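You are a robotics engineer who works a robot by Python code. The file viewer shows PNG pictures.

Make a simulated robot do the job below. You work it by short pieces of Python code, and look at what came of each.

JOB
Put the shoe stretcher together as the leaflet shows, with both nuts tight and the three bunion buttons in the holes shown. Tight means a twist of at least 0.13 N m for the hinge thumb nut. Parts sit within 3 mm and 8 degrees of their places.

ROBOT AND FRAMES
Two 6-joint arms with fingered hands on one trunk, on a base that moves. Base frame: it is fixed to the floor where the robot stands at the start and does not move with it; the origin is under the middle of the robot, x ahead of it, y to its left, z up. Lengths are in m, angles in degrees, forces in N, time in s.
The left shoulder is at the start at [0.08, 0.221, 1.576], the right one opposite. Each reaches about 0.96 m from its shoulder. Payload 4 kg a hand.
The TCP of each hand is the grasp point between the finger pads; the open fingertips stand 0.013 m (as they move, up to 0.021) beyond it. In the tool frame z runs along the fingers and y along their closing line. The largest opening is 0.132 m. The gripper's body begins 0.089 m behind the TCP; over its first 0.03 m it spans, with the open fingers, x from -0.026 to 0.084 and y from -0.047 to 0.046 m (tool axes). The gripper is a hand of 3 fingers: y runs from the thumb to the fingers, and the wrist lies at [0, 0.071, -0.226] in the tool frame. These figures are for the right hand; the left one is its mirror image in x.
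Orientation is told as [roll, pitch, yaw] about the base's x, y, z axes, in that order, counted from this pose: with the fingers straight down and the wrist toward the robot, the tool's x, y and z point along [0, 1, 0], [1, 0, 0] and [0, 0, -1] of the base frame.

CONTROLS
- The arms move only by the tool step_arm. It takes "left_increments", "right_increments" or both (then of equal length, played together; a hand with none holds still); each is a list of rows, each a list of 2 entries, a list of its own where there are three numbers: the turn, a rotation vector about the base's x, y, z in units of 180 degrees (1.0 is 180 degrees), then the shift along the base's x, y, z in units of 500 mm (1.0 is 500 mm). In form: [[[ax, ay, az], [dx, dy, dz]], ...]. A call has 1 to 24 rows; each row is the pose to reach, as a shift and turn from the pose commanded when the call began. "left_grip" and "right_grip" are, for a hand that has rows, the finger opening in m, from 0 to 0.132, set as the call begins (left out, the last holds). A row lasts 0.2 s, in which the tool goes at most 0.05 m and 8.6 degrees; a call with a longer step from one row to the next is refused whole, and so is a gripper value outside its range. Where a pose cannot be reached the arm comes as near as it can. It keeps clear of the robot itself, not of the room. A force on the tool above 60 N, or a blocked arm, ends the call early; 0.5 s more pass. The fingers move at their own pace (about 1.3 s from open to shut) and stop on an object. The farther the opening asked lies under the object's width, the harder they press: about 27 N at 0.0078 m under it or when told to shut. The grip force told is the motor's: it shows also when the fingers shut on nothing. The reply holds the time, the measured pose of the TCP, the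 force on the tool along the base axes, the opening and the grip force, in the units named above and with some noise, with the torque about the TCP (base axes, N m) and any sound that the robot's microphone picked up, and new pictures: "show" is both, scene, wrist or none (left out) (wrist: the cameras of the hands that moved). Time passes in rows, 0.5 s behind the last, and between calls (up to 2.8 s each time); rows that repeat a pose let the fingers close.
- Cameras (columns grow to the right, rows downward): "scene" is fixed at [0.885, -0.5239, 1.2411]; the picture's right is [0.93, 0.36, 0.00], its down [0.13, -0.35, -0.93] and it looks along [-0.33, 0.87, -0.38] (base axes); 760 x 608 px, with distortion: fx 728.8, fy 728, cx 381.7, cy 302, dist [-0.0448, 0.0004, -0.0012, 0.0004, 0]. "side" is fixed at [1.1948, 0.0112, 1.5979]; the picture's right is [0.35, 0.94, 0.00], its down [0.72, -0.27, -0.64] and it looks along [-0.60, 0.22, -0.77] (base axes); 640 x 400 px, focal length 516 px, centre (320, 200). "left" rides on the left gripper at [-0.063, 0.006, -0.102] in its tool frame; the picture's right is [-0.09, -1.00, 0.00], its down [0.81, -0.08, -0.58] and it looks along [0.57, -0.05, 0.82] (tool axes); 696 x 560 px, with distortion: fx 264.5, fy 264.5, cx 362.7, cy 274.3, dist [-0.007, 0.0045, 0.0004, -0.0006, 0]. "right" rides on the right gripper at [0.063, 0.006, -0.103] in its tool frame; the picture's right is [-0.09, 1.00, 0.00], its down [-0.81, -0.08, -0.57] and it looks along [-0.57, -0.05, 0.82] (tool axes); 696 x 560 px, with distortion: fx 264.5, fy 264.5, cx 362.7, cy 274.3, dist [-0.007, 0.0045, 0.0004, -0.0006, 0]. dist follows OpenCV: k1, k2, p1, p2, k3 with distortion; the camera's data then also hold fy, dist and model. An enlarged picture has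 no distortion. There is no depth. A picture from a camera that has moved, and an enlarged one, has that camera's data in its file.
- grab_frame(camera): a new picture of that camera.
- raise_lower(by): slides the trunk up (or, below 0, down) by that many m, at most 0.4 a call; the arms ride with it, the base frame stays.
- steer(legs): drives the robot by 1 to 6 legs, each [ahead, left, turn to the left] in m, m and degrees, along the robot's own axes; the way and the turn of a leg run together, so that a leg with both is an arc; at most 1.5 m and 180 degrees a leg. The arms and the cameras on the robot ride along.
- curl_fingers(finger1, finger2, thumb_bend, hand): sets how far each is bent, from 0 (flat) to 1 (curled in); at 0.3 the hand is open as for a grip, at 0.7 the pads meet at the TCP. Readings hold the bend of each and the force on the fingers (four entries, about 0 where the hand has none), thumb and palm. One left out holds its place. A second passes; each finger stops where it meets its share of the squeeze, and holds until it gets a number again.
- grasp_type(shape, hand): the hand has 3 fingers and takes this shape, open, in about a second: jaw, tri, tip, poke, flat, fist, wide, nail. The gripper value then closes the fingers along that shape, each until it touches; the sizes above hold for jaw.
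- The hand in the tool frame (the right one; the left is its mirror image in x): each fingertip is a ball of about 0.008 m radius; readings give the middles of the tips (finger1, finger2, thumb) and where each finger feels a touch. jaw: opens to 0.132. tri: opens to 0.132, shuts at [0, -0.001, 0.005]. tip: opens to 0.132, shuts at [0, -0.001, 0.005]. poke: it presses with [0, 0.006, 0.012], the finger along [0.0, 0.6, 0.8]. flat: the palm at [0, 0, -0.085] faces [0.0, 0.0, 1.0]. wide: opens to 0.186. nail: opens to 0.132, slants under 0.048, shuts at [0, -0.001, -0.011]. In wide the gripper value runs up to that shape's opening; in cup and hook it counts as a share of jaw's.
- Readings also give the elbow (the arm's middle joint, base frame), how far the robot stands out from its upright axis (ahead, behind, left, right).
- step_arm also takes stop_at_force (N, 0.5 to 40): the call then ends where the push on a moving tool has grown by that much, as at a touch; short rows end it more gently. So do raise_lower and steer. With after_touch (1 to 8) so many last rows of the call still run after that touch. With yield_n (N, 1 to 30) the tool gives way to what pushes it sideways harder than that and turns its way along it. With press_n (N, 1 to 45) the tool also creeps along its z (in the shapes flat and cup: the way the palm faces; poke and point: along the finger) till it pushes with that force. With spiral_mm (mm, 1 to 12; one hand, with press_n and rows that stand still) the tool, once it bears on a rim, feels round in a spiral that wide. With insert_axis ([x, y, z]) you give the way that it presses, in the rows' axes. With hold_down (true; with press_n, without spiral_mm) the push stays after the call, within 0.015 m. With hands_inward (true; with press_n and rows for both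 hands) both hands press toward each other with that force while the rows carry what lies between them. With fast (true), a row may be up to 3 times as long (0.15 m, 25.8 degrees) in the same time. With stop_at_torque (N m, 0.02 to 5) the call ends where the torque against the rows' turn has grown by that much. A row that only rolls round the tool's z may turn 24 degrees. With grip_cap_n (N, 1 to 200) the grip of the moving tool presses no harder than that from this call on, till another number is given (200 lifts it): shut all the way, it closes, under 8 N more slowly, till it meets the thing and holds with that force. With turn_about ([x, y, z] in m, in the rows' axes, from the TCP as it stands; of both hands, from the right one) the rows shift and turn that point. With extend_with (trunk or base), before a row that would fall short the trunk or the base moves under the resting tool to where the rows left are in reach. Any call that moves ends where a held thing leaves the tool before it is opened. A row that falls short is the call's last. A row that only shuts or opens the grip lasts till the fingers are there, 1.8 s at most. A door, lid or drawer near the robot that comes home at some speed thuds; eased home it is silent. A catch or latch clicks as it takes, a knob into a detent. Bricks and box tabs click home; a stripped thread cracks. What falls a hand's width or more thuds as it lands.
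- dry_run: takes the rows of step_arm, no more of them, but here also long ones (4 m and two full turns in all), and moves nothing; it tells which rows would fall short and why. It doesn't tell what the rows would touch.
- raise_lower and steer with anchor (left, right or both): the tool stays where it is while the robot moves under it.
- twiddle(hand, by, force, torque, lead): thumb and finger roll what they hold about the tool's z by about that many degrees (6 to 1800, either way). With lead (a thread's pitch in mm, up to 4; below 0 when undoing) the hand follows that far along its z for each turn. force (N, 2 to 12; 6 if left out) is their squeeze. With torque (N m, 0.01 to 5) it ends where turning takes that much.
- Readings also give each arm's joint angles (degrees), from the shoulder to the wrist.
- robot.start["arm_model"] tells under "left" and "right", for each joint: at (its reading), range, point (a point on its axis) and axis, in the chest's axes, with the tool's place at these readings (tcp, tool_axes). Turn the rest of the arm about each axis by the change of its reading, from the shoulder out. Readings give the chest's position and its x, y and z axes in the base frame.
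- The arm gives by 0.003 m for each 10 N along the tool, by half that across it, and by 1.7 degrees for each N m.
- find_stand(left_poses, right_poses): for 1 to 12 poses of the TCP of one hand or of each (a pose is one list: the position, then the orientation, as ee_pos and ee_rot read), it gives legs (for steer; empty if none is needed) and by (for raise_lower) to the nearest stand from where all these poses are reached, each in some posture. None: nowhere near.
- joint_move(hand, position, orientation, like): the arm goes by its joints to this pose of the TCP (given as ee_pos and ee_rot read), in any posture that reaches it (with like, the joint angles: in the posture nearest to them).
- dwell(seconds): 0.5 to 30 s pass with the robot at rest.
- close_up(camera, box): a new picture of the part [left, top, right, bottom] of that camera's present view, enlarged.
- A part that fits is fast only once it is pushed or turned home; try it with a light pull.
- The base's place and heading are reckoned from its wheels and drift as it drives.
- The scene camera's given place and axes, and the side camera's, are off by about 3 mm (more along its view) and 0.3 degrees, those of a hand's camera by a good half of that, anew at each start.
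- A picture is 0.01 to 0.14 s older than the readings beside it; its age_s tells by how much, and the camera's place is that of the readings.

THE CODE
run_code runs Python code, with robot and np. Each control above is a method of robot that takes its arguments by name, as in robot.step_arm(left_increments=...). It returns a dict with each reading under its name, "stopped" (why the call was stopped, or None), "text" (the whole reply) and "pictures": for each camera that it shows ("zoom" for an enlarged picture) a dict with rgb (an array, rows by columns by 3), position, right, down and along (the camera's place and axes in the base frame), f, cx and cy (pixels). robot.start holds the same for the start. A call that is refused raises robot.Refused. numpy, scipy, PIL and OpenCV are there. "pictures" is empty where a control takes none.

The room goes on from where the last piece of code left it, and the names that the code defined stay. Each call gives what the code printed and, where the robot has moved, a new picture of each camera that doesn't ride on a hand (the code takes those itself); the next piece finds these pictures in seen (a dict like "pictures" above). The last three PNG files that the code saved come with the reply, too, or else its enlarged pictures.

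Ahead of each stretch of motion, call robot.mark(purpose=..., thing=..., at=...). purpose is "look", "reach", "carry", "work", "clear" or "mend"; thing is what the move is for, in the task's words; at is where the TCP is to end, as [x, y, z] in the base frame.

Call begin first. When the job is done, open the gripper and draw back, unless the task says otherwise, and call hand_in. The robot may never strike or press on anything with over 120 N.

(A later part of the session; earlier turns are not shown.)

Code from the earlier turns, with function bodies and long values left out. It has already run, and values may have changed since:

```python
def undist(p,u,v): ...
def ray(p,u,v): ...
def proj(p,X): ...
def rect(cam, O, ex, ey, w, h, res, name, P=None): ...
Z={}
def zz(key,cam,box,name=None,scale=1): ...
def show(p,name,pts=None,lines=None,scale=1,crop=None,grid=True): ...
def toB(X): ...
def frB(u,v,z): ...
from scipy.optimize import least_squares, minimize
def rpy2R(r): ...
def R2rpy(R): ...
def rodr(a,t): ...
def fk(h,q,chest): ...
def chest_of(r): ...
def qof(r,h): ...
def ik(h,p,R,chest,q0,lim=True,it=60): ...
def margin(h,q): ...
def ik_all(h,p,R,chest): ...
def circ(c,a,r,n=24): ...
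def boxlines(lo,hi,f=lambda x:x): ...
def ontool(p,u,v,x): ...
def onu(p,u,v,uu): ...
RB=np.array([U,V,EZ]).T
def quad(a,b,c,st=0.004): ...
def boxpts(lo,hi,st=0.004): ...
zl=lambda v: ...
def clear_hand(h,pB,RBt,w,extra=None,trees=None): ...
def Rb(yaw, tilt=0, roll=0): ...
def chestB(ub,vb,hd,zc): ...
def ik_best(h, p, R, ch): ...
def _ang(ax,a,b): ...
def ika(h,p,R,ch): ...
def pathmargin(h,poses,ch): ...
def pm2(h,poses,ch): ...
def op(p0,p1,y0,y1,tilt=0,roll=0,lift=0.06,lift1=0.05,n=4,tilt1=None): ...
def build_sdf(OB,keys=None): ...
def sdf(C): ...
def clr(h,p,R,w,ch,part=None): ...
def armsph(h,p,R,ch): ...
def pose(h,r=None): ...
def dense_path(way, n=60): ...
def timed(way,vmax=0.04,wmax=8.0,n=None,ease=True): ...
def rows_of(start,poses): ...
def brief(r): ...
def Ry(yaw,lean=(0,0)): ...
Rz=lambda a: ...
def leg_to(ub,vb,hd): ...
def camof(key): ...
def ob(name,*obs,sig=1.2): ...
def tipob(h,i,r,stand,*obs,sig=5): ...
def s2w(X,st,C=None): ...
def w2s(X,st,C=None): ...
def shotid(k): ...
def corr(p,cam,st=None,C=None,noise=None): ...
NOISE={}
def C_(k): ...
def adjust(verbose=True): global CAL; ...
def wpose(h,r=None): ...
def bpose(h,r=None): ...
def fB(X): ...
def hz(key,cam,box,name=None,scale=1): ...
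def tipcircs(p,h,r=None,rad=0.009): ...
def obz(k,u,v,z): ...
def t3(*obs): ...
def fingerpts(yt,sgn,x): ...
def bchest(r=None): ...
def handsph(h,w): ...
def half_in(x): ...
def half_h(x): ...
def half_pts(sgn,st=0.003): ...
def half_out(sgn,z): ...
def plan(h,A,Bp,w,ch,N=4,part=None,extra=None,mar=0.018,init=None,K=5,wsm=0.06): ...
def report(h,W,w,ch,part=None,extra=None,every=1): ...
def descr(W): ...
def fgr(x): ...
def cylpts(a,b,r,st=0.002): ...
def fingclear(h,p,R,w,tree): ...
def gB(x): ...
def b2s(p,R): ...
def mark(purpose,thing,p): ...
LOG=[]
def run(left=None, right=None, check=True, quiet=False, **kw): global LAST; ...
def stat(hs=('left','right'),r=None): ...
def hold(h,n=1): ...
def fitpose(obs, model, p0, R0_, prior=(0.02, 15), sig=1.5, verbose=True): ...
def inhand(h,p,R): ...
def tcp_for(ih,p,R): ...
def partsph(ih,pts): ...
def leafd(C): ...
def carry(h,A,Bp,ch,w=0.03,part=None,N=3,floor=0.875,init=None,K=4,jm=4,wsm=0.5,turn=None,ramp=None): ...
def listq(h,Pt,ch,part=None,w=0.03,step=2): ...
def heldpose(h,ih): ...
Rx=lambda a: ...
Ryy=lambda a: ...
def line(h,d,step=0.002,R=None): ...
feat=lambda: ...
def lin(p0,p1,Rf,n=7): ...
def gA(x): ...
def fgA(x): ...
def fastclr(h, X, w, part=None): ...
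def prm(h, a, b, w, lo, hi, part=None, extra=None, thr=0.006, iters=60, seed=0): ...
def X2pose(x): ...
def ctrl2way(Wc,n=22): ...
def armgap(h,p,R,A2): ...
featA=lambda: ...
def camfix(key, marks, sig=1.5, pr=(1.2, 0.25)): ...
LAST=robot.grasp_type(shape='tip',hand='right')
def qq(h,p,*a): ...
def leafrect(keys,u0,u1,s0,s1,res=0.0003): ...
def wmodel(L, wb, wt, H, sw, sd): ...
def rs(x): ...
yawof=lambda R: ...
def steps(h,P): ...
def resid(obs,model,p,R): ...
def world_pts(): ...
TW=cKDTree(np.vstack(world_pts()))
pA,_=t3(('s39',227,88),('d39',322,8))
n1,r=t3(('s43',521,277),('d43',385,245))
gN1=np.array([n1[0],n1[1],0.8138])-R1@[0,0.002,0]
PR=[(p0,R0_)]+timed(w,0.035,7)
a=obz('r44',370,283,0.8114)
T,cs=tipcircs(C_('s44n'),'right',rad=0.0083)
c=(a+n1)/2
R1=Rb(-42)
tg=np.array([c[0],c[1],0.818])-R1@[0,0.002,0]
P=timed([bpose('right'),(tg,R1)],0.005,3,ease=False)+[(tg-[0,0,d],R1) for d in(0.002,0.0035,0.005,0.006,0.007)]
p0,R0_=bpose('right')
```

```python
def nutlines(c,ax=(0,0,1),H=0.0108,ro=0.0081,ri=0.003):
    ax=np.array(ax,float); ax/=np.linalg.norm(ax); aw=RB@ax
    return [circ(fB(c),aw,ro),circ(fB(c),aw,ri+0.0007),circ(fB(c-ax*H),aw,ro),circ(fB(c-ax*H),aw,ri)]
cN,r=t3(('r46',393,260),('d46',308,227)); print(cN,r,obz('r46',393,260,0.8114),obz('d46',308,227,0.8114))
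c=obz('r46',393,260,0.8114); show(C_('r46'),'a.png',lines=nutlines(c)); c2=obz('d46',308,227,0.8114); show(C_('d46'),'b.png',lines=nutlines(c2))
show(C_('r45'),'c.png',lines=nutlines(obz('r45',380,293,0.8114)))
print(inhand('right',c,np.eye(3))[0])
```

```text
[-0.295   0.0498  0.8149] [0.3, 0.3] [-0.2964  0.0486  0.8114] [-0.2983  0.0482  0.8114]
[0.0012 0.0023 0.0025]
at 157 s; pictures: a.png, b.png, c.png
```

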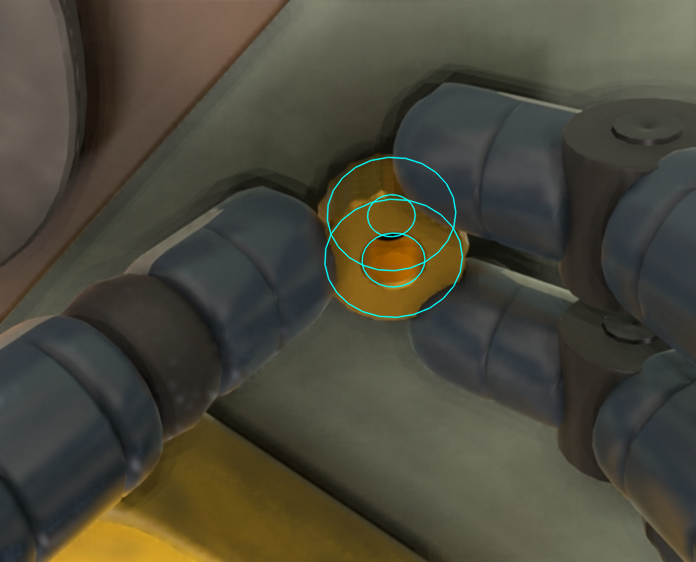

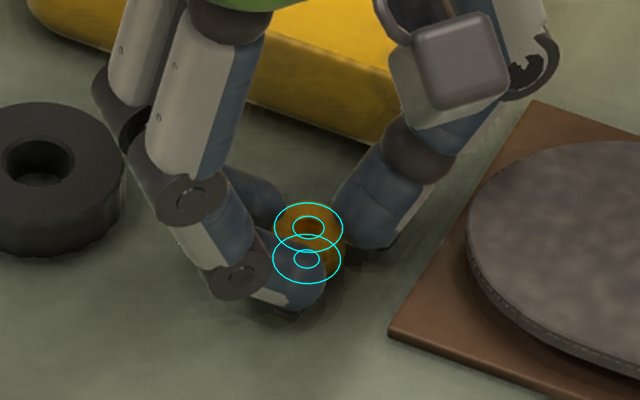

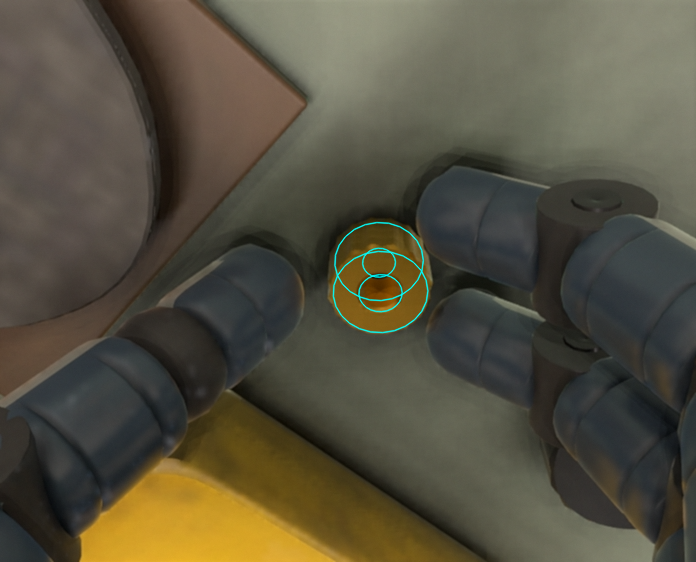

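```python
ch=bchest(); p0,R0_=bpose('right')
nT=np.array([0.0005,0.0023,0.0020])   # nut top centre in the tool frame
R2=Rb(25); hv=np.array([pA[0],pA[1],0.8563+0.0108+0.005])-R2@nT
w=[(p0,R0_),(p0+[0,0,0.008],R0_),(p0+[0.003,0,0.03],R0_),(np.array([-0.26,0.045,0.875]),Rb(-35)),(np.array([-0.15,0.025,0.889]),Rb(-8)),(np.array([-0.04,-0.005,0.889]),Rb(17)),(hv+[-0.004,0,0.008],R2),(hv,R2)]
PR=timed(w,0.032,7); PR=[(p0+[0,0,0.005],R0_)]+PR; listq('right',PR,ch,w=0.01,step=2); print([round(fingclear('right',p,R,0.01,TW),3) for p,R in PR])
print([(y,qq('right',hv,y)) for y in(-90,-75,35,45,55)])
mark('carry','first thumb nut',hv-[0,0,0.007])
run(right=PR)
hz('r47','right',[270,150,450,330],'a.png'); zz('s47','scene',[350,385,440,460],'b.png'); zz('d47','side',[205,215,285,275],'c.png')
```

```text
0 [-0.299  0.049  0.819] yaw -42 [0. 0.] [-61.   5.  63.  19. -31. 152.] low 0.805 clr 0.001
2 [-0.292  0.049  0.852] yaw -40 [0. 0.] [-60.   2.  73.  19. -38. 152.] low 0.838 clr 0.020
4 [-0.239  0.042  0.88 ] yaw -30 [-0. -0.] [-51.  -4.  84.  30. -51. 130.] low 0.866 clr 0.020
6 [-0.183  0.032  0.888] yaw -16 [-0. -0.] [-41.  -6.  88.  38. -65. 108.] low 0.874 clr 0.020
8 [-0.125  0.019  0.889] yaw -2 [-0. -0.] [-30.  -7.  89.  40. -81.  88.] low 0.875 clr 0.020
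10 [-0.064  0.002  0.889] yaw 12 [-0. -0.] [-20.  -6.  88.  38. -96.  70.] low 0.875 clr 0.020
12 [-0.01  -0.014  0.884] yaw 24 [-0. -0.] [ -11.   -5.   86.   31. -107.   52.] low 0.870 clr 0.020
13 [-0.002 -0.014  0.874] yaw 25 [-0. -0.] [ -10.   -4.   83.   30. -107.   49.] low 0.860 clr 0.020
[np.float64(0.058), np.float64(0.061), np.float64(0.065), np.float64(0.06), np.float64(0.05), np.float64(0.04), np.float64(0.026), np.float64(0.023), np.float64(0.023), np.float64(0.023), np.float64(0.028), np.float64(0.022), np.float64(0.015), np.float64(0.009)]
[(-90, [-18, -21, 98, 10, -38, 165]), (-75, [-14, -20, 97, 26, -44, 137]), (35, [-12, -3, 82, 26, -110, 41]), (45, [-13, -2, 81, 21, -114, 33]), (55, [-15, -1, 80, 16, -116, 25])]
t 160.7 stopped: None
  right [-0.0007 -0.0164  0.8736] yaw 25.2 lean [ 0.003 -0.002] F [ 0.9 -0.2 -0.4] M [-0.04  0.01  0.02] w 0.0089 g 8.2 q [ -10.   -5.   84.   30. -107.   49.]
at 161 s; pictures: scene, side, a.png, b.png, c.png
```

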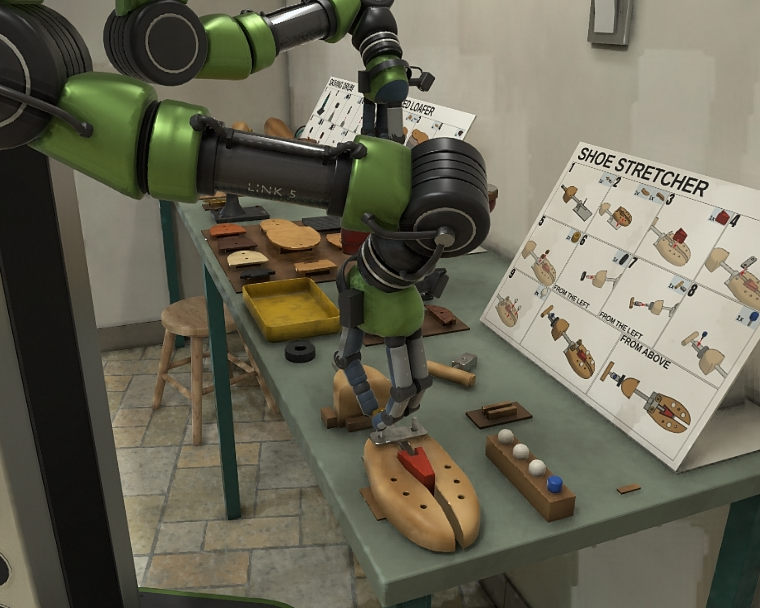

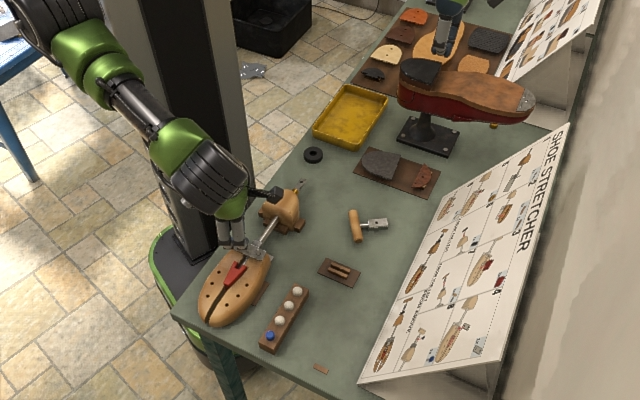

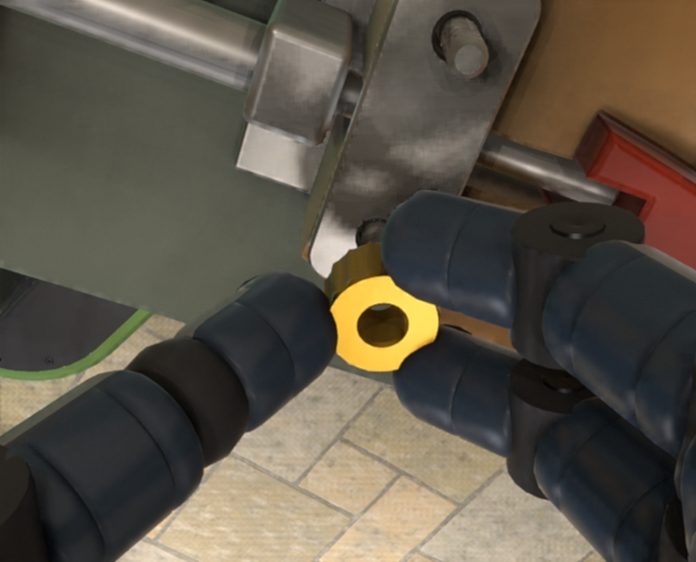

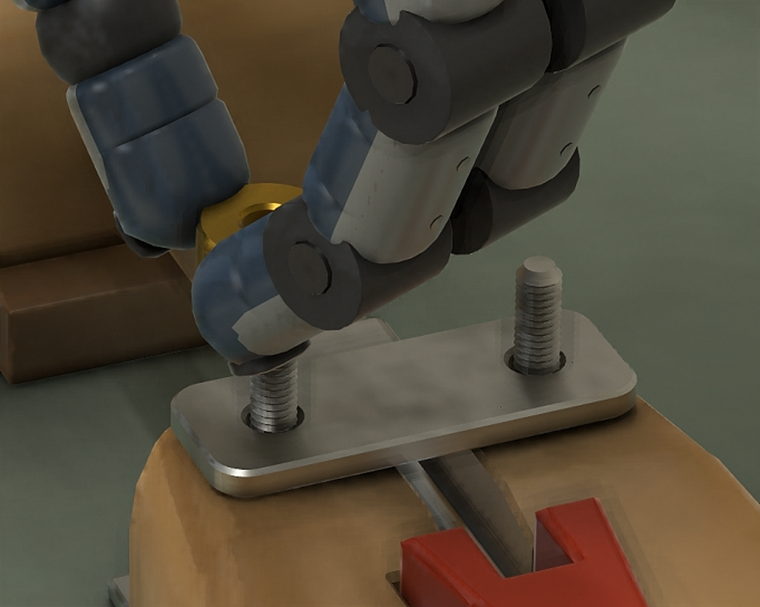

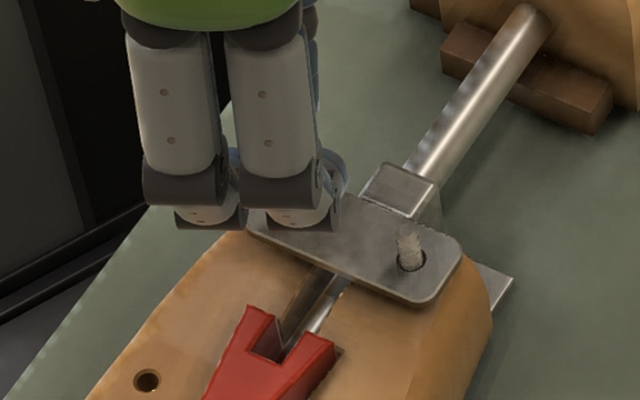

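```python
hz('r47z','right',[340,205,400,255]) if False else None
hz('r47z','right',[335,215,405,285],'a.png'); zz('s47z','scene',[366,400,402,430],'b.png')
print([ (k,Z[k]['position']) for k in('r47','r47z')])
```

```text
[('r47', array([0.6858, 0.1227, 0.9775])), ('r47z', array([0.6858, 0.1227, 0.9775]))]
at 161 s; pictures: a.png, b.png
```

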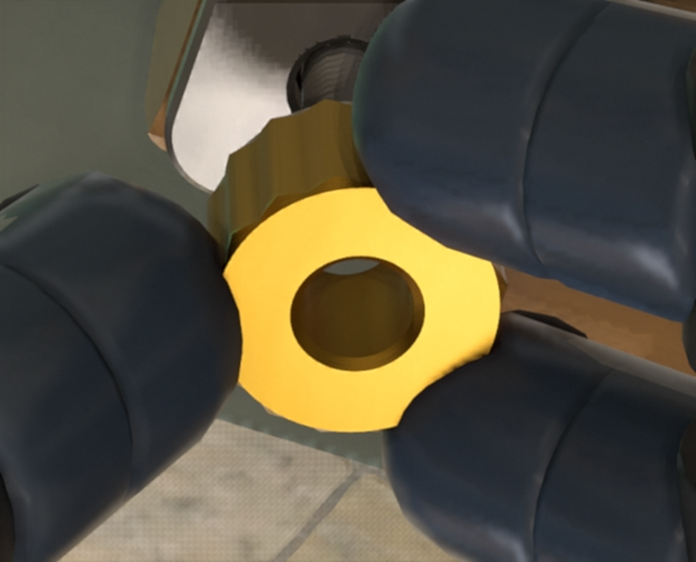

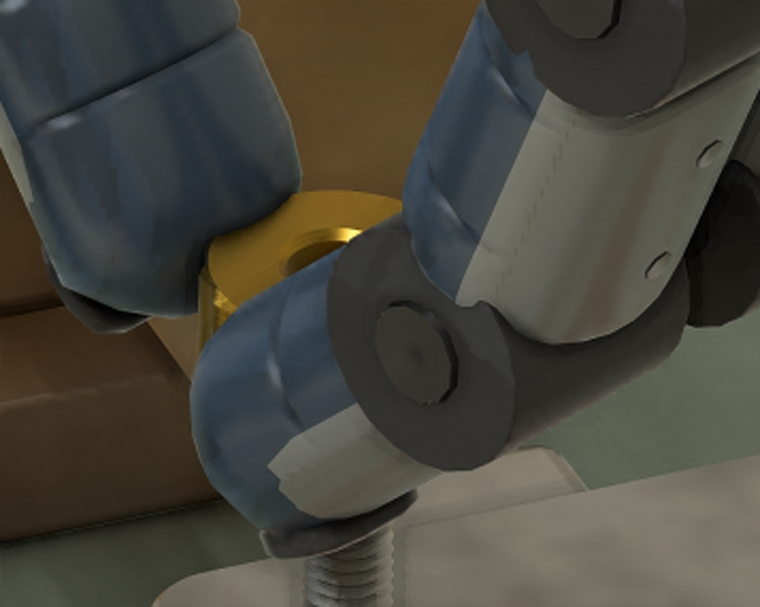

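```python
def circfit(obs,circs,c0,ax0=(0,0,1),free=(),prior=(0.003,10),sig=1.5):
    # obs: (key,circle name,[(u,v)..]); circs: name->(radius,offset along axis)
    cams={o[0]:C_(o[0]) for o in obs}; ax0=np.array(ax0,float); e1=np.cross(ax0,[0.1,0.9,0.3]); e1/=np.linalg.norm(e1); e2=np.cross(ax0,e1)
    def unpack(x):
        ax=ax0+np.radians(x[3])*e1+np.radians(x[4])*e2; ax/=np.linalg.norm(ax); cc=dict(circs)
        for i,n in enumerate(free): cc[n]=(circs[n][0]+x[5+i]*1e-3,circs[n][1])
        return c0+x[:3]*1e-3,ax,cc
    def res(x):
        c,ax,cc=unpack(x); r=[]
        for k,n,px in obs:
            q=proj(cams[k],circ(fB(c+ax*cc[n][1]),RB@ax,cc[n][0],n=120)); a,b=q[:-1],q[1:]; d=b-a; ctr=q.mean(0)
            for p in np.array(px,float):
                t=np.clip(((p-a)*d).sum(1)/(d*d).sum(1),0,1); f=a+d*t[:,None]; i=np.argmin(((f-p)**2).sum(1)); nn=np.array([d[i,1],-d[i,0]])/np.linalg.norm(d[i])
                r.append((p-f[i])@nn*np.sign((f[i]-ctr)@nn)/sig)
        return np.r_[r,x[:3]*1e-3/prior[0],x[3:5]/prior[1],x[5:]/0.5]
    s=least_squares(res,np.zeros(5+len(free)),diff_step=None,x_scale=1.0); c,ax,cc=unpack(s.x)
    print('c',c.round(4),'ax',ax.round(3),{n:round(cc[n][0],4) for n in free},'sd',np.sqrt(np.diag(np.linalg.inv(s.jac.T@s.jac)))[:5].round(2),'res',np.abs(s.fun).max().round(1))
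    return c,ax,cc
pA,r1=t3(('s44',234,195),('d39',322,8)); pB,r2=t3(('s44',498,146),('d39',395,39)); print(pA,pB,r1,r2)
zpl=0.8418
camfix('r47',[((pB[0],pB[1],0.8560),470,60),((pB[0],pB[1],zpl),459,38),((pA[0],pA[1],zpl),376,236),((0.0311,0.0179,0.8418),609,133)],sig=2); NOISE[shotid('r47z')]=NOISE[shotid('r47')]
NC={'to':(0.0078,0),'ti':(0.0037,0),'bi':(0.003,-0.0102),'bo':(0.0086,-0.0103)}
o=[('r47z','ti',[(291,317),(358,257),(425,312),(357,371),(310,275),(405,272),(408,352),(308,353)]),('r47z','to',[(224,273),(262,217),(320,192),(372,187),(493,265),(499,310),(490,350),(385,430),(345,432),(290,420),(240,382)]),
('r47z','bi',[(325,267),(352,274),(381,263)]),('r47z','bo',[(209,205),(229,155),(270,122),(326,101)]),('s47z','to',[(300,192),(330,190),(370,194),(400,202),(210,245),(211,275),(228,298)]),('s47z','ti',[(279,262),(290,241),(320,229),(360,230)])]
p0,R0_=bpose('right'); c,ax,NC=circfit(o,NC,p0+R0_@nT,free=('to','ti','bo'),sig=2)
print('bottom',(c-ax*0.0108).round(4),'tool',(R0_.T@(c-p0)).round(4),(R0_.T@ax).round(3))
for k,f in(('r47z','a.png'),('s47z','b.png')):
    show(C_(k),f,lines=[circ(fB(c+ax*h),RB@ax,r) for r,h in NC.values()]+[[fB(np.array([pA[0],pA[1],z])) for z in(zpl,c[2])],circ(fB(np.array([pA[0],pA[1],zpl])),[0,0,1],0.003)])
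```

```text
[-0.0001 -0.0128  0.8561] [0.0001 0.0225 0.8561] [0.3, 0.3] [0.3, 0.3]
shot [-0.83 -0.43 -0.64  0.14  0.18 -0.09] res 2.6
c [ 0.001  -0.0145  0.8712] ax [0.015 0.016 1.   ] {'to': np.float64(0.0085), 'ti': np.float64(0.0039), 'bo': np.float64(0.0093)} sd [0.04 0.04 0.05 0.53 0.43] res 2.4
bottom [ 0.0008 -0.0147  0.8604] tool [0.0009 0.0023 0.0024] [ 0.012  0.018 -1.   ]
at 161 s; pictures: a.png, b.png
```

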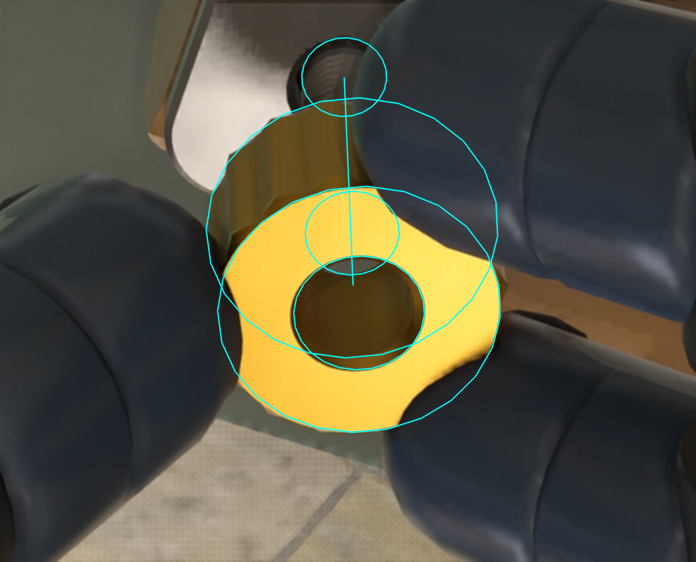

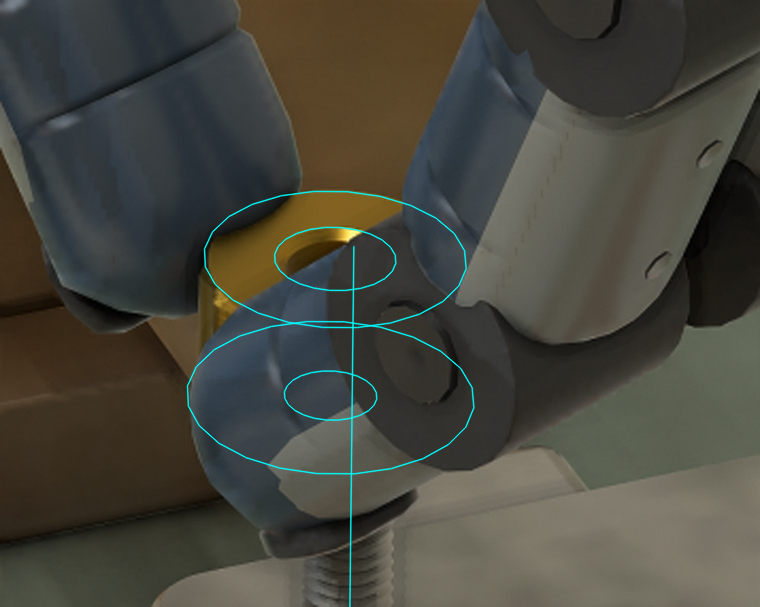

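```python
p0,R0_=bpose('right'); cN0=c.copy(); pT0=p0.copy(); d=np.array([-0.0009,0.0018,0])
P=[(p0+d*0.7+[0,0,-0.001],R0_),(p0+d+[0,0,-0.002],R0_)]+[(p0+d+[0,0,-z],R0_) for z in np.arange(0.0035,0.0171,0.0015)]
run(right=P,stop_at_force=2.5)
print('nut bottom z',0.8604+bpose('right')[0][2]-pT0[2])
hz('r48','right',[270,150,450,330],'c.png'); hz('r48z','right',[335,215,405,285],'a.png'); zz('s48z','scene',[366,405,402,435],'b.png')
```

```text
t 162.5 stopped: stopped in row 6 (right hand): the force on the tool changed by as much as was asked; the commanded pose now lies on the row's line, as far along as the tool got
  right [-0.0021 -0.0127  0.87  ] yaw 25.0 lean [ 0.001 -0.002] F [ 1.  -0.1  0.7] M [-0.03 -0.02  0.03] w 0.0088 g 8.0 q [ -10.   -4.   83.   30. -106.   49.]
  > stopped in row 6 (right hand): the force on the tool changed by as much as was asked; the commanded pose now lies on the row's line, as far along as the tool got
nut bottom z 0.8568
at 162 s; pictures: scene, side, c.png, a.png, b.png
```

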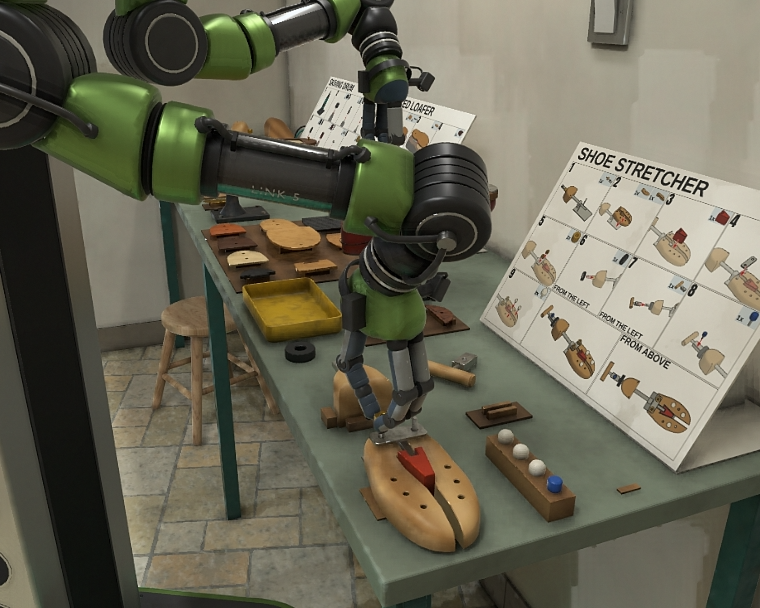

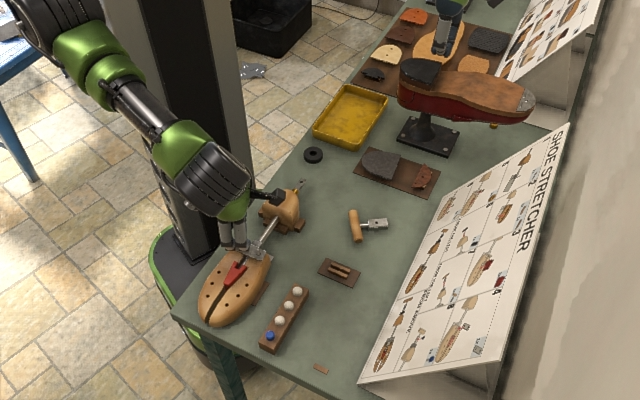

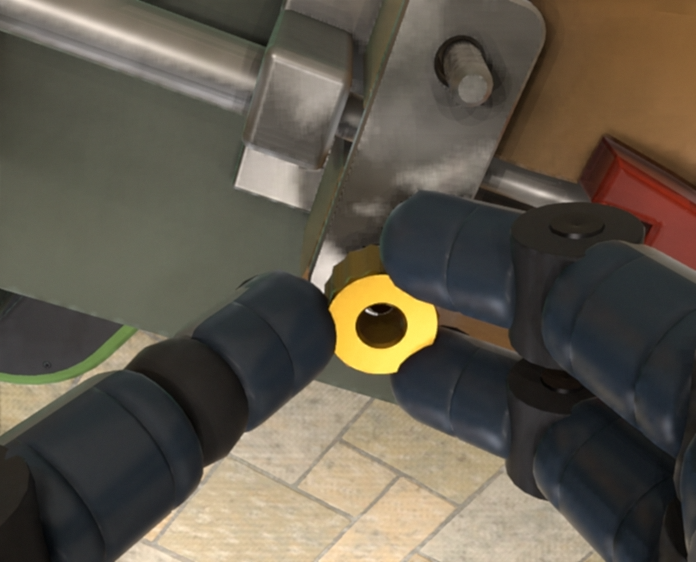

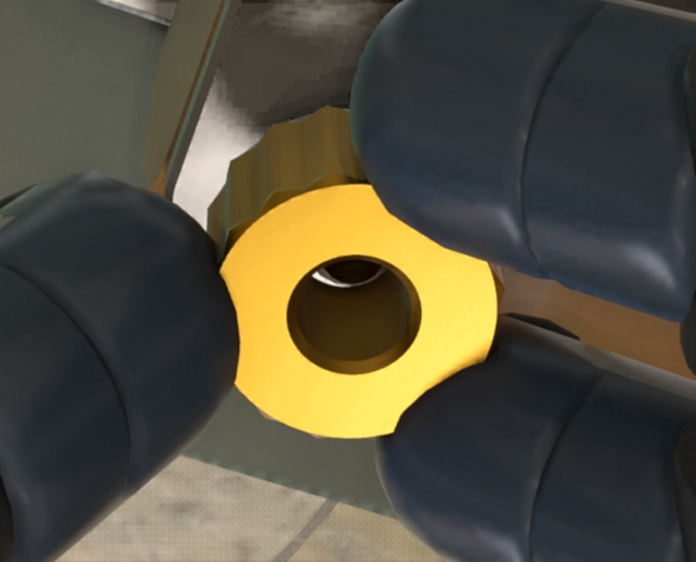

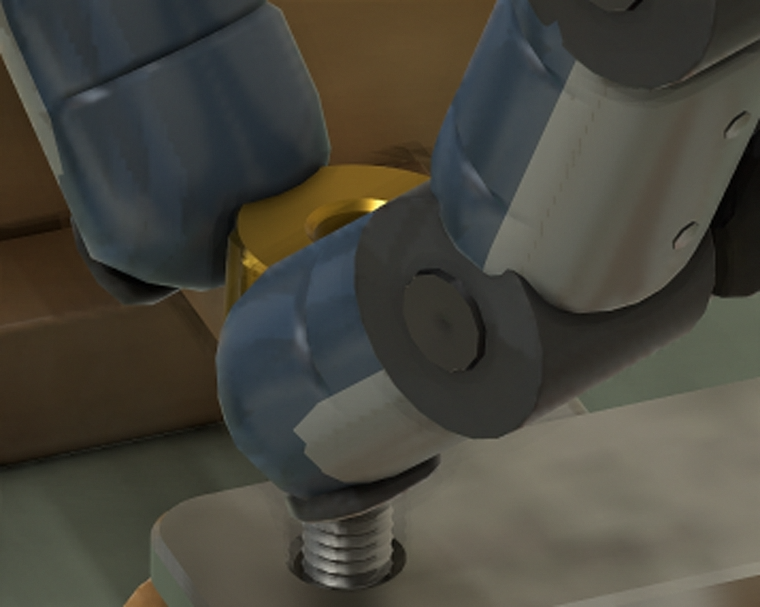

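```python
camfix('r48',[((pB[0],pB[1],0.8560),475,90),((pB[0],pB[1],zpl),461,62),((0.0311,0.0179,0.8418),615,160)],sig=2); NOISE[shotid('r48z')]=NOISE[shotid('r48')]
o=[('r48z','ti',[(287,318),(355,255),(421,314),(354,374),(306,274),(401,271),(404,355),(304,356)]),('r48z','to',[(220,271),(260,213),(318,188),(368,184),(490,265),(496,312),(487,352),(380,436),(342,437),(287,425),(235,386)]),
('r48z','bi',[(312,274),(330,285),(352,287),(384,268)]),('r48z','bo',[(208,210),(230,161),(272,127),(328,106)]),('s48z','to',[(326,166),(355,164),(395,167),(428,176),(238,215),(238,242),(256,264)]),('s48z','ti',[(307,232),(318,212),(348,200),(386,201)])]
p0,R0_=bpose('right'); c,ax,NC2=circfit(o,NC,p0+R0_@nT,sig=2)
print('bottom',(c-ax*0.0108).round(4),'tool',(R0_.T@(c-p0)).round(4),(R0_.T@ax).round(3))
for k,f in(('r48z','a.png'),('s48z','b.png')):
    show(C_(k),f,lines=[circ(fB(c+ax*h),RB@ax,r) for r,h in NC.values()]+[[fB(np.array([pA[0],pA[1],z])) for z in(zpl,c[2])],circ(fB(np.array([pA[0],pA[1],zpl])),[0,0,1],0.003),circ(fB(np.array([pA[0],pA[1],0.8561])),[0,0,1],0.002)])
```

```text
shot [-1.05  0.16 -1.39  0.02  0.19 -0.17] res 2.7
c [-0.0005 -0.0122  0.8665] ax [-0.011  0.08   0.997] {} sd [0.04 0.04 0.05 0.42 0.38] res 4.1
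bottom [-0.0003 -0.013   0.8557] tool [-0.0002  0.0018  0.0036] [ 0.079  0.024 -0.997]
at 162 s; pictures: a.png, b.png
```

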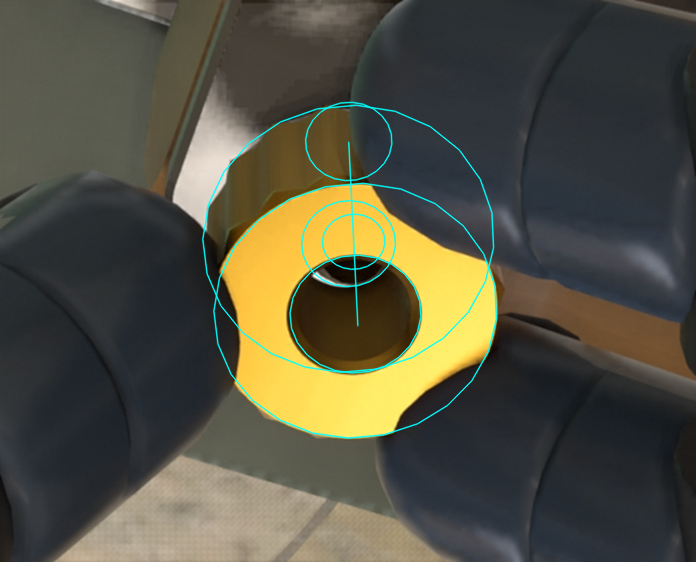

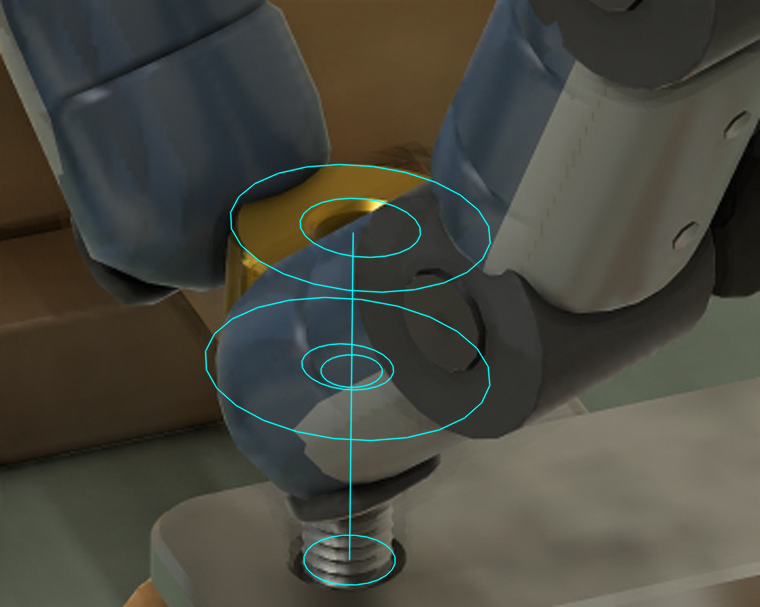

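```python
p0,R0_=bpose('right'); axp=p0+R0_@np.array([0.0003,0.0022,0]); axp[:2]+=[0.0003,-0.0006]; y0=yawof(R0_)
offT=np.array([0.0003,0.0022,0])
def around(axp,yaw,off=offT,dz=0): R=Rb(yaw); return (axp-R@off+[0,0,dz],R)
P=[around(axp,y0,dz=-0.001)]*2+[around(axp,y0-a,dz=-0.001) for a in np.linspace(0,96,13)[1:]]
mark('work','first thumb nut',P[-1][0])
run(right=P,press_n=3)
hz('r49','right',[270,150,450,330],'c.png'); hz('r49z','right',[335,215,405,285],'a.png'); zz('s49z','scene',[360,405,408,445],'b.png')
```

```text
t 165.9 stopped: None
  right [ 0.001  -0.0105  0.8591] yaw -71.1 lean [-0.003 -0.001] F [2.  0.2 4.1] M [-0.03 -0.05  0.05] w 0.0082 g 7.7 q [-13. -19.  94.  31. -44. 130.]
at 166 s; pictures: scene, side, c.png, a.png, b.png
```

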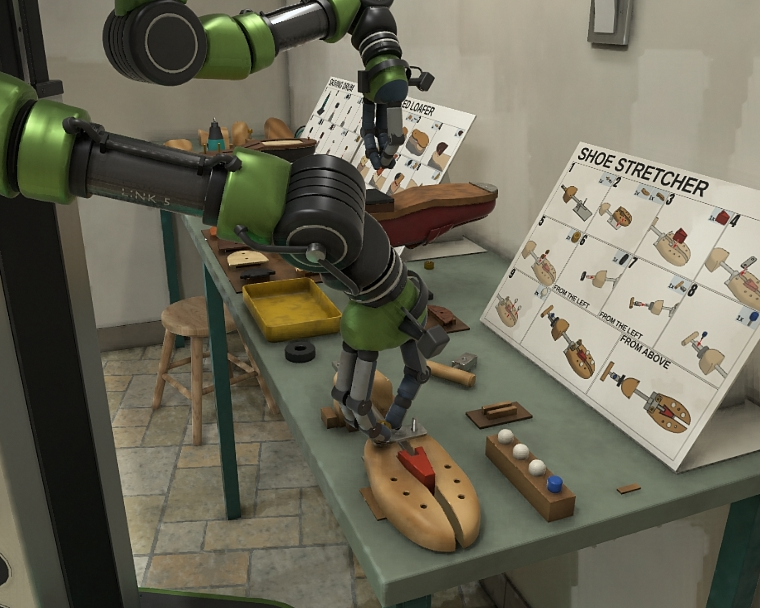

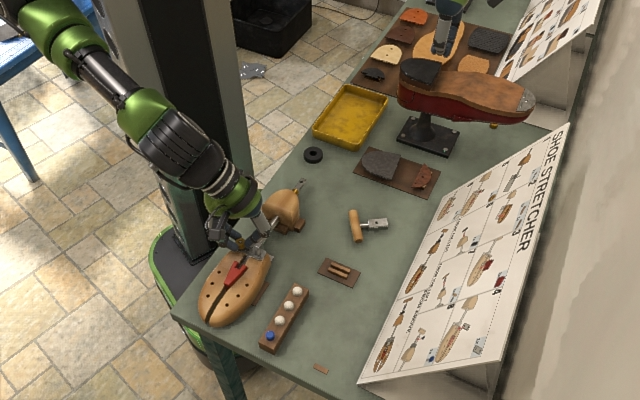

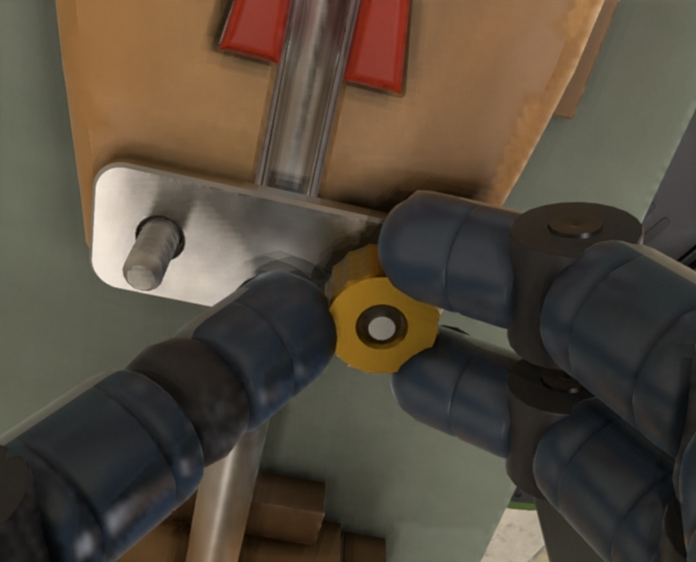

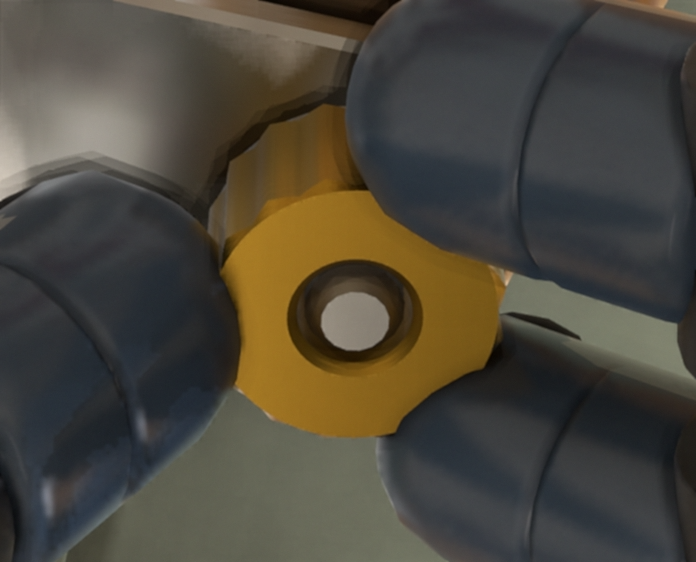

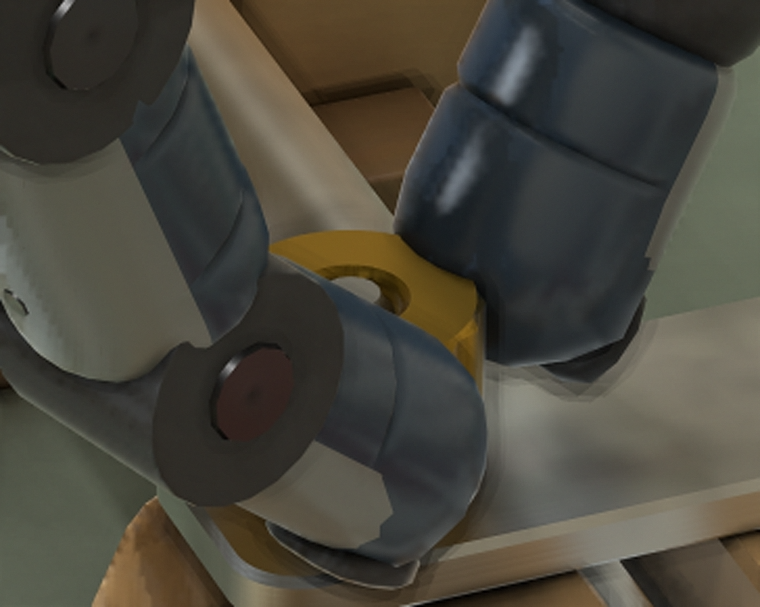

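```python
camfix('r49',[((pB[0],pB[1],0.8560),141,277),((pB[0],pB[1],zpl),160,237),((0.0311,0.0179,0.8418),218,46),((0.0311,-0.0083,0.8418),404,95),((pA[0],pA[1],0.8561),382,328)],sig=2); NOISE[shotid('r49z')]=NOISE[shotid('r49')]
o=[('r49z','ti',[(288,320),(356,259),(423,316),(355,376),(306,278),(402,274),(405,356),(305,358)]),('r49z','to',[(221,272),(262,216),(320,193),(368,190),(490,266),(498,315),(487,354),(380,436),(342,437),(287,424),(236,386)]),
('r49z','bo',[(210,207),(229,160),(271,126),(327,104)]),('s49z','to',[(275,244),(310,233),(350,230),(395,236),(474,285),(475,315),(455,337)]),('s49z','ti',[(315,271),(355,265),(395,277),(410,297),(402,315)])]
p0,R0_=bpose('right'); c,ax,NC2=circfit(o,NC,p0+R0_@nT,sig=2,prior=(0.003,2))
print('tool',(R0_.T@(c-p0)).round(4), t3(('r49z',355,321),('s49z',355,291)))
print(LAST['right_fingertips'],LAST['right_finger forces']); print(LAST['text'].split('\n')[-6:])
```

```text
shot [ 0.58  0.13 -0.16  0.01  0.16 -0.14] res 2.2
c [ 0.0006 -0.0131  0.8562] ax [0.006 0.022 1.   ] {} sd [0.07 0.04 0.1  0.5  0.49] res 2.9
tool [-0.0012  0.0023  0.0029] (array([ 0.0009, -0.013 ,  0.8568]), [0.0, 0.0])
[[0.012, 0.0106, 0.005], [-0.0122, 0.0108, 0.0045], [0.0001, -0.0127, 0.0038]] [5.9, 5.4, 0.0, 0.1, 6.3, 0.1]
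["right joints allow a turn about the tool's z of: [20.0, -140.0]", 'trunk travel left (down, up): [-0.829, 0.011]', 'robot x, y, heading: [0.2802, 0.0823, 15.5]', 'stands out: [0.427, 0.29, 0.493, 0.306]', 'chest position: [0.2829, 0.0872, 1.5763]', 'chest axes: [[0.9642, 0.2651, -0.0008], [-0.2651, 0.9642, -0.0001], [0.0008, 0.0003, 1.0]]']
at 166 s; pictures: none, as the robot has not moved
```

```python
def rel(h,rows,off,**kw):
    # rows: (turn about +z in degrees, bench shift) relative to the commanded pose; about the nut axis
    global LAST
    P,R=wpose(h); ta=(R@np.array(off)).tolist()
    inc=[[[0,0,a/180.],((RB@np.array(d,float))/0.5).tolist()] for a,d in rows]
    LAST=robot.step_arm(**{h+'_increments':inc},turn_about=ta,**kw); LOG.append(LAST); stat([h]); return LAST
def back(h,ang,off,dz=0.0005,w=0.018,n=5,d=(0,0)):
    return rel(h,[(0,(0,0,0))]+[(ang*t,(d[0]*t,d[1]*t,dz*t)) for t in np.linspace(0,1,n+1)[1:]],off,**{h+'_grip':w})
def fwd(h,ang,off,dz=-0.0008,n=6,cap=10,tq=0.1):
    return rel(h,[(0,(0,0,0))]*2+[(-ang*t,(0,0,dz*min(1,2*t))) for t in np.linspace(0,1,n+1)[1:]],off,grip_cap_n=cap,stop_at_torque=tq,**{h+'_grip':0.0})
offR=(0,0.0022,0)
try:
    back('right',103,offR,dz=0.001)
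except robot.Refused as e: print('refused',e)
hz('r50','right',[270,150,450,330],'c.png'); zz('s50z','scene',[360,405,408,445],'b.png')
```

```text
t 168.2 stopped: None
  right [-0.0021 -0.0132  0.8569] yaw 32.0 lean [ 0.008 -0.006] F [-0.4 -0.1 -0.5] M [0.01 0.01 0.  ] w 0.0186 g 0.1 q [ -11.   -3.   80.   27. -107.   42.]
at 168 s; pictures: scene, side, c.png, b.png
```

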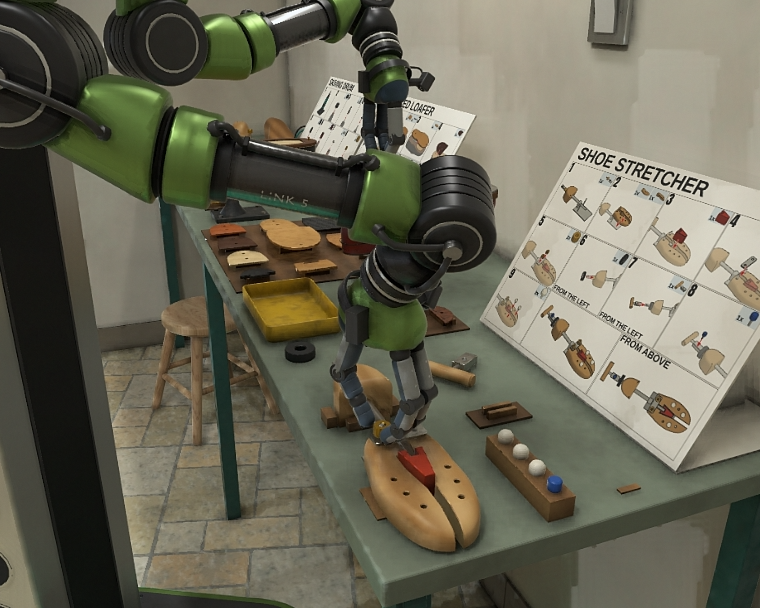

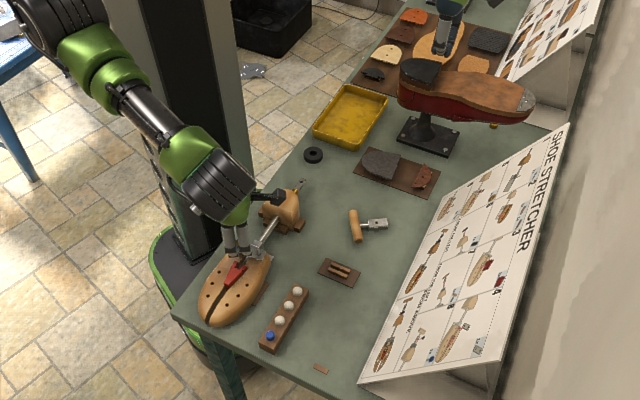

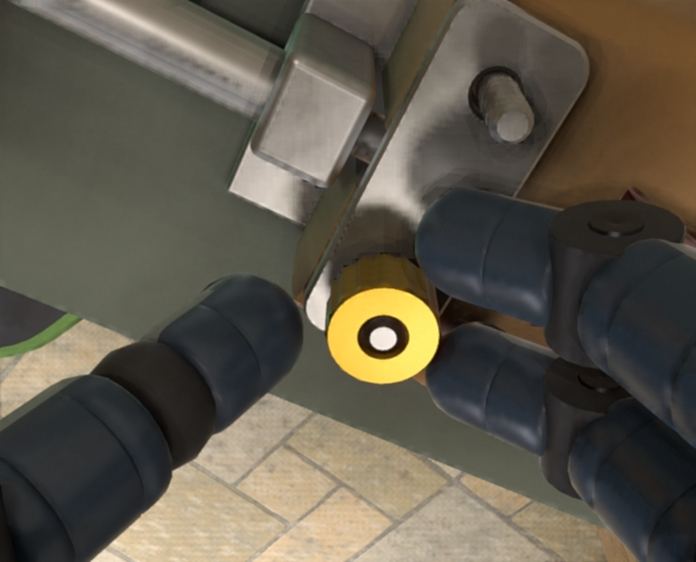

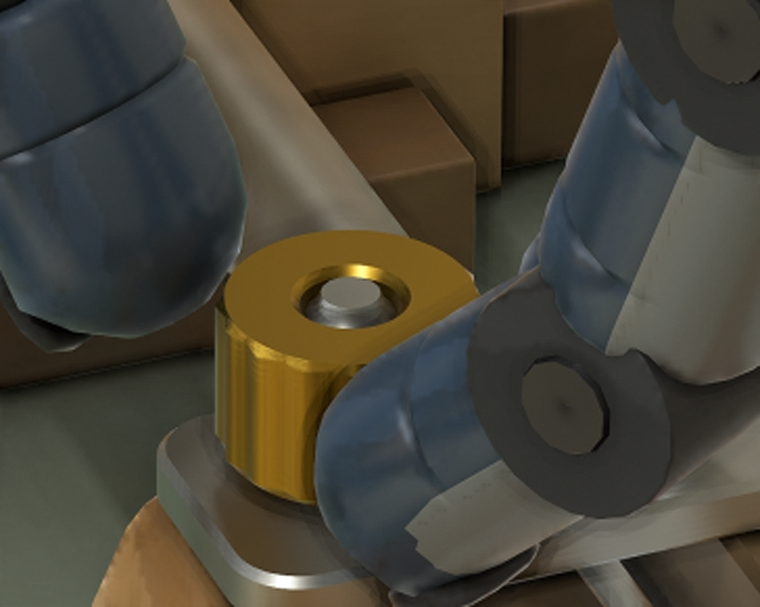

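```python
fwd('right',100,offR,dz=-0.0006)
if LAST['stopped'] is None:
    back('right',100,offR,dz=0.0006); fwd('right',100,offR,dz=-0.0006)
if LAST['stopped'] is None: back('right',100,offR,dz=0.0006)
hz('r51','right',[270,150,450,330],'c.png'); zz('s51z','scene',[360,405,408,445],'b.png')
```

```text
t 170.8 stopped: None
  right [-0.0007 -0.0104  0.8579] yaw -68.1 lean [-0.001  0.003] F [ 2.  -0.2  0.5] M [-0.02 -0.01  0.03] w 0.007 g 7.0 q [-12. -18.  93.  32. -46. 126.]
t 173.6 stopped: None
  right [-0.0022 -0.0149  0.8586] yaw 32.2 lean [0.001 0.002] F [ 0.7 -0.1  0.1] M [ 0.01  0.01 -0.02] w 0.0182 g 0.1 q [ -11.   -3.   80.   26. -107.   43.]
t 176.2 stopped: None
  right [-0.0005 -0.0115  0.8572] yaw -68.0 lean [0.002 0.001] F [-1.6 -2.9 -0.2] M [-0.07  0.03  0.  ] w 0.0094 g 9.9 q [-12. -18.  94.  33. -46. 126.]
t 178.6 stopped: None
  right [-0.0019 -0.0142  0.8585] yaw 32.1 lean [ 0.004 -0.004] F [-0.3 -0.5  0. ] M [ 0.01  0.   -0.01] w 0.0164 g 0.1 q [ -11.   -3.   80.   27. -107.   42.]
at 179 s; pictures: scene, side, c.png, b.png
```

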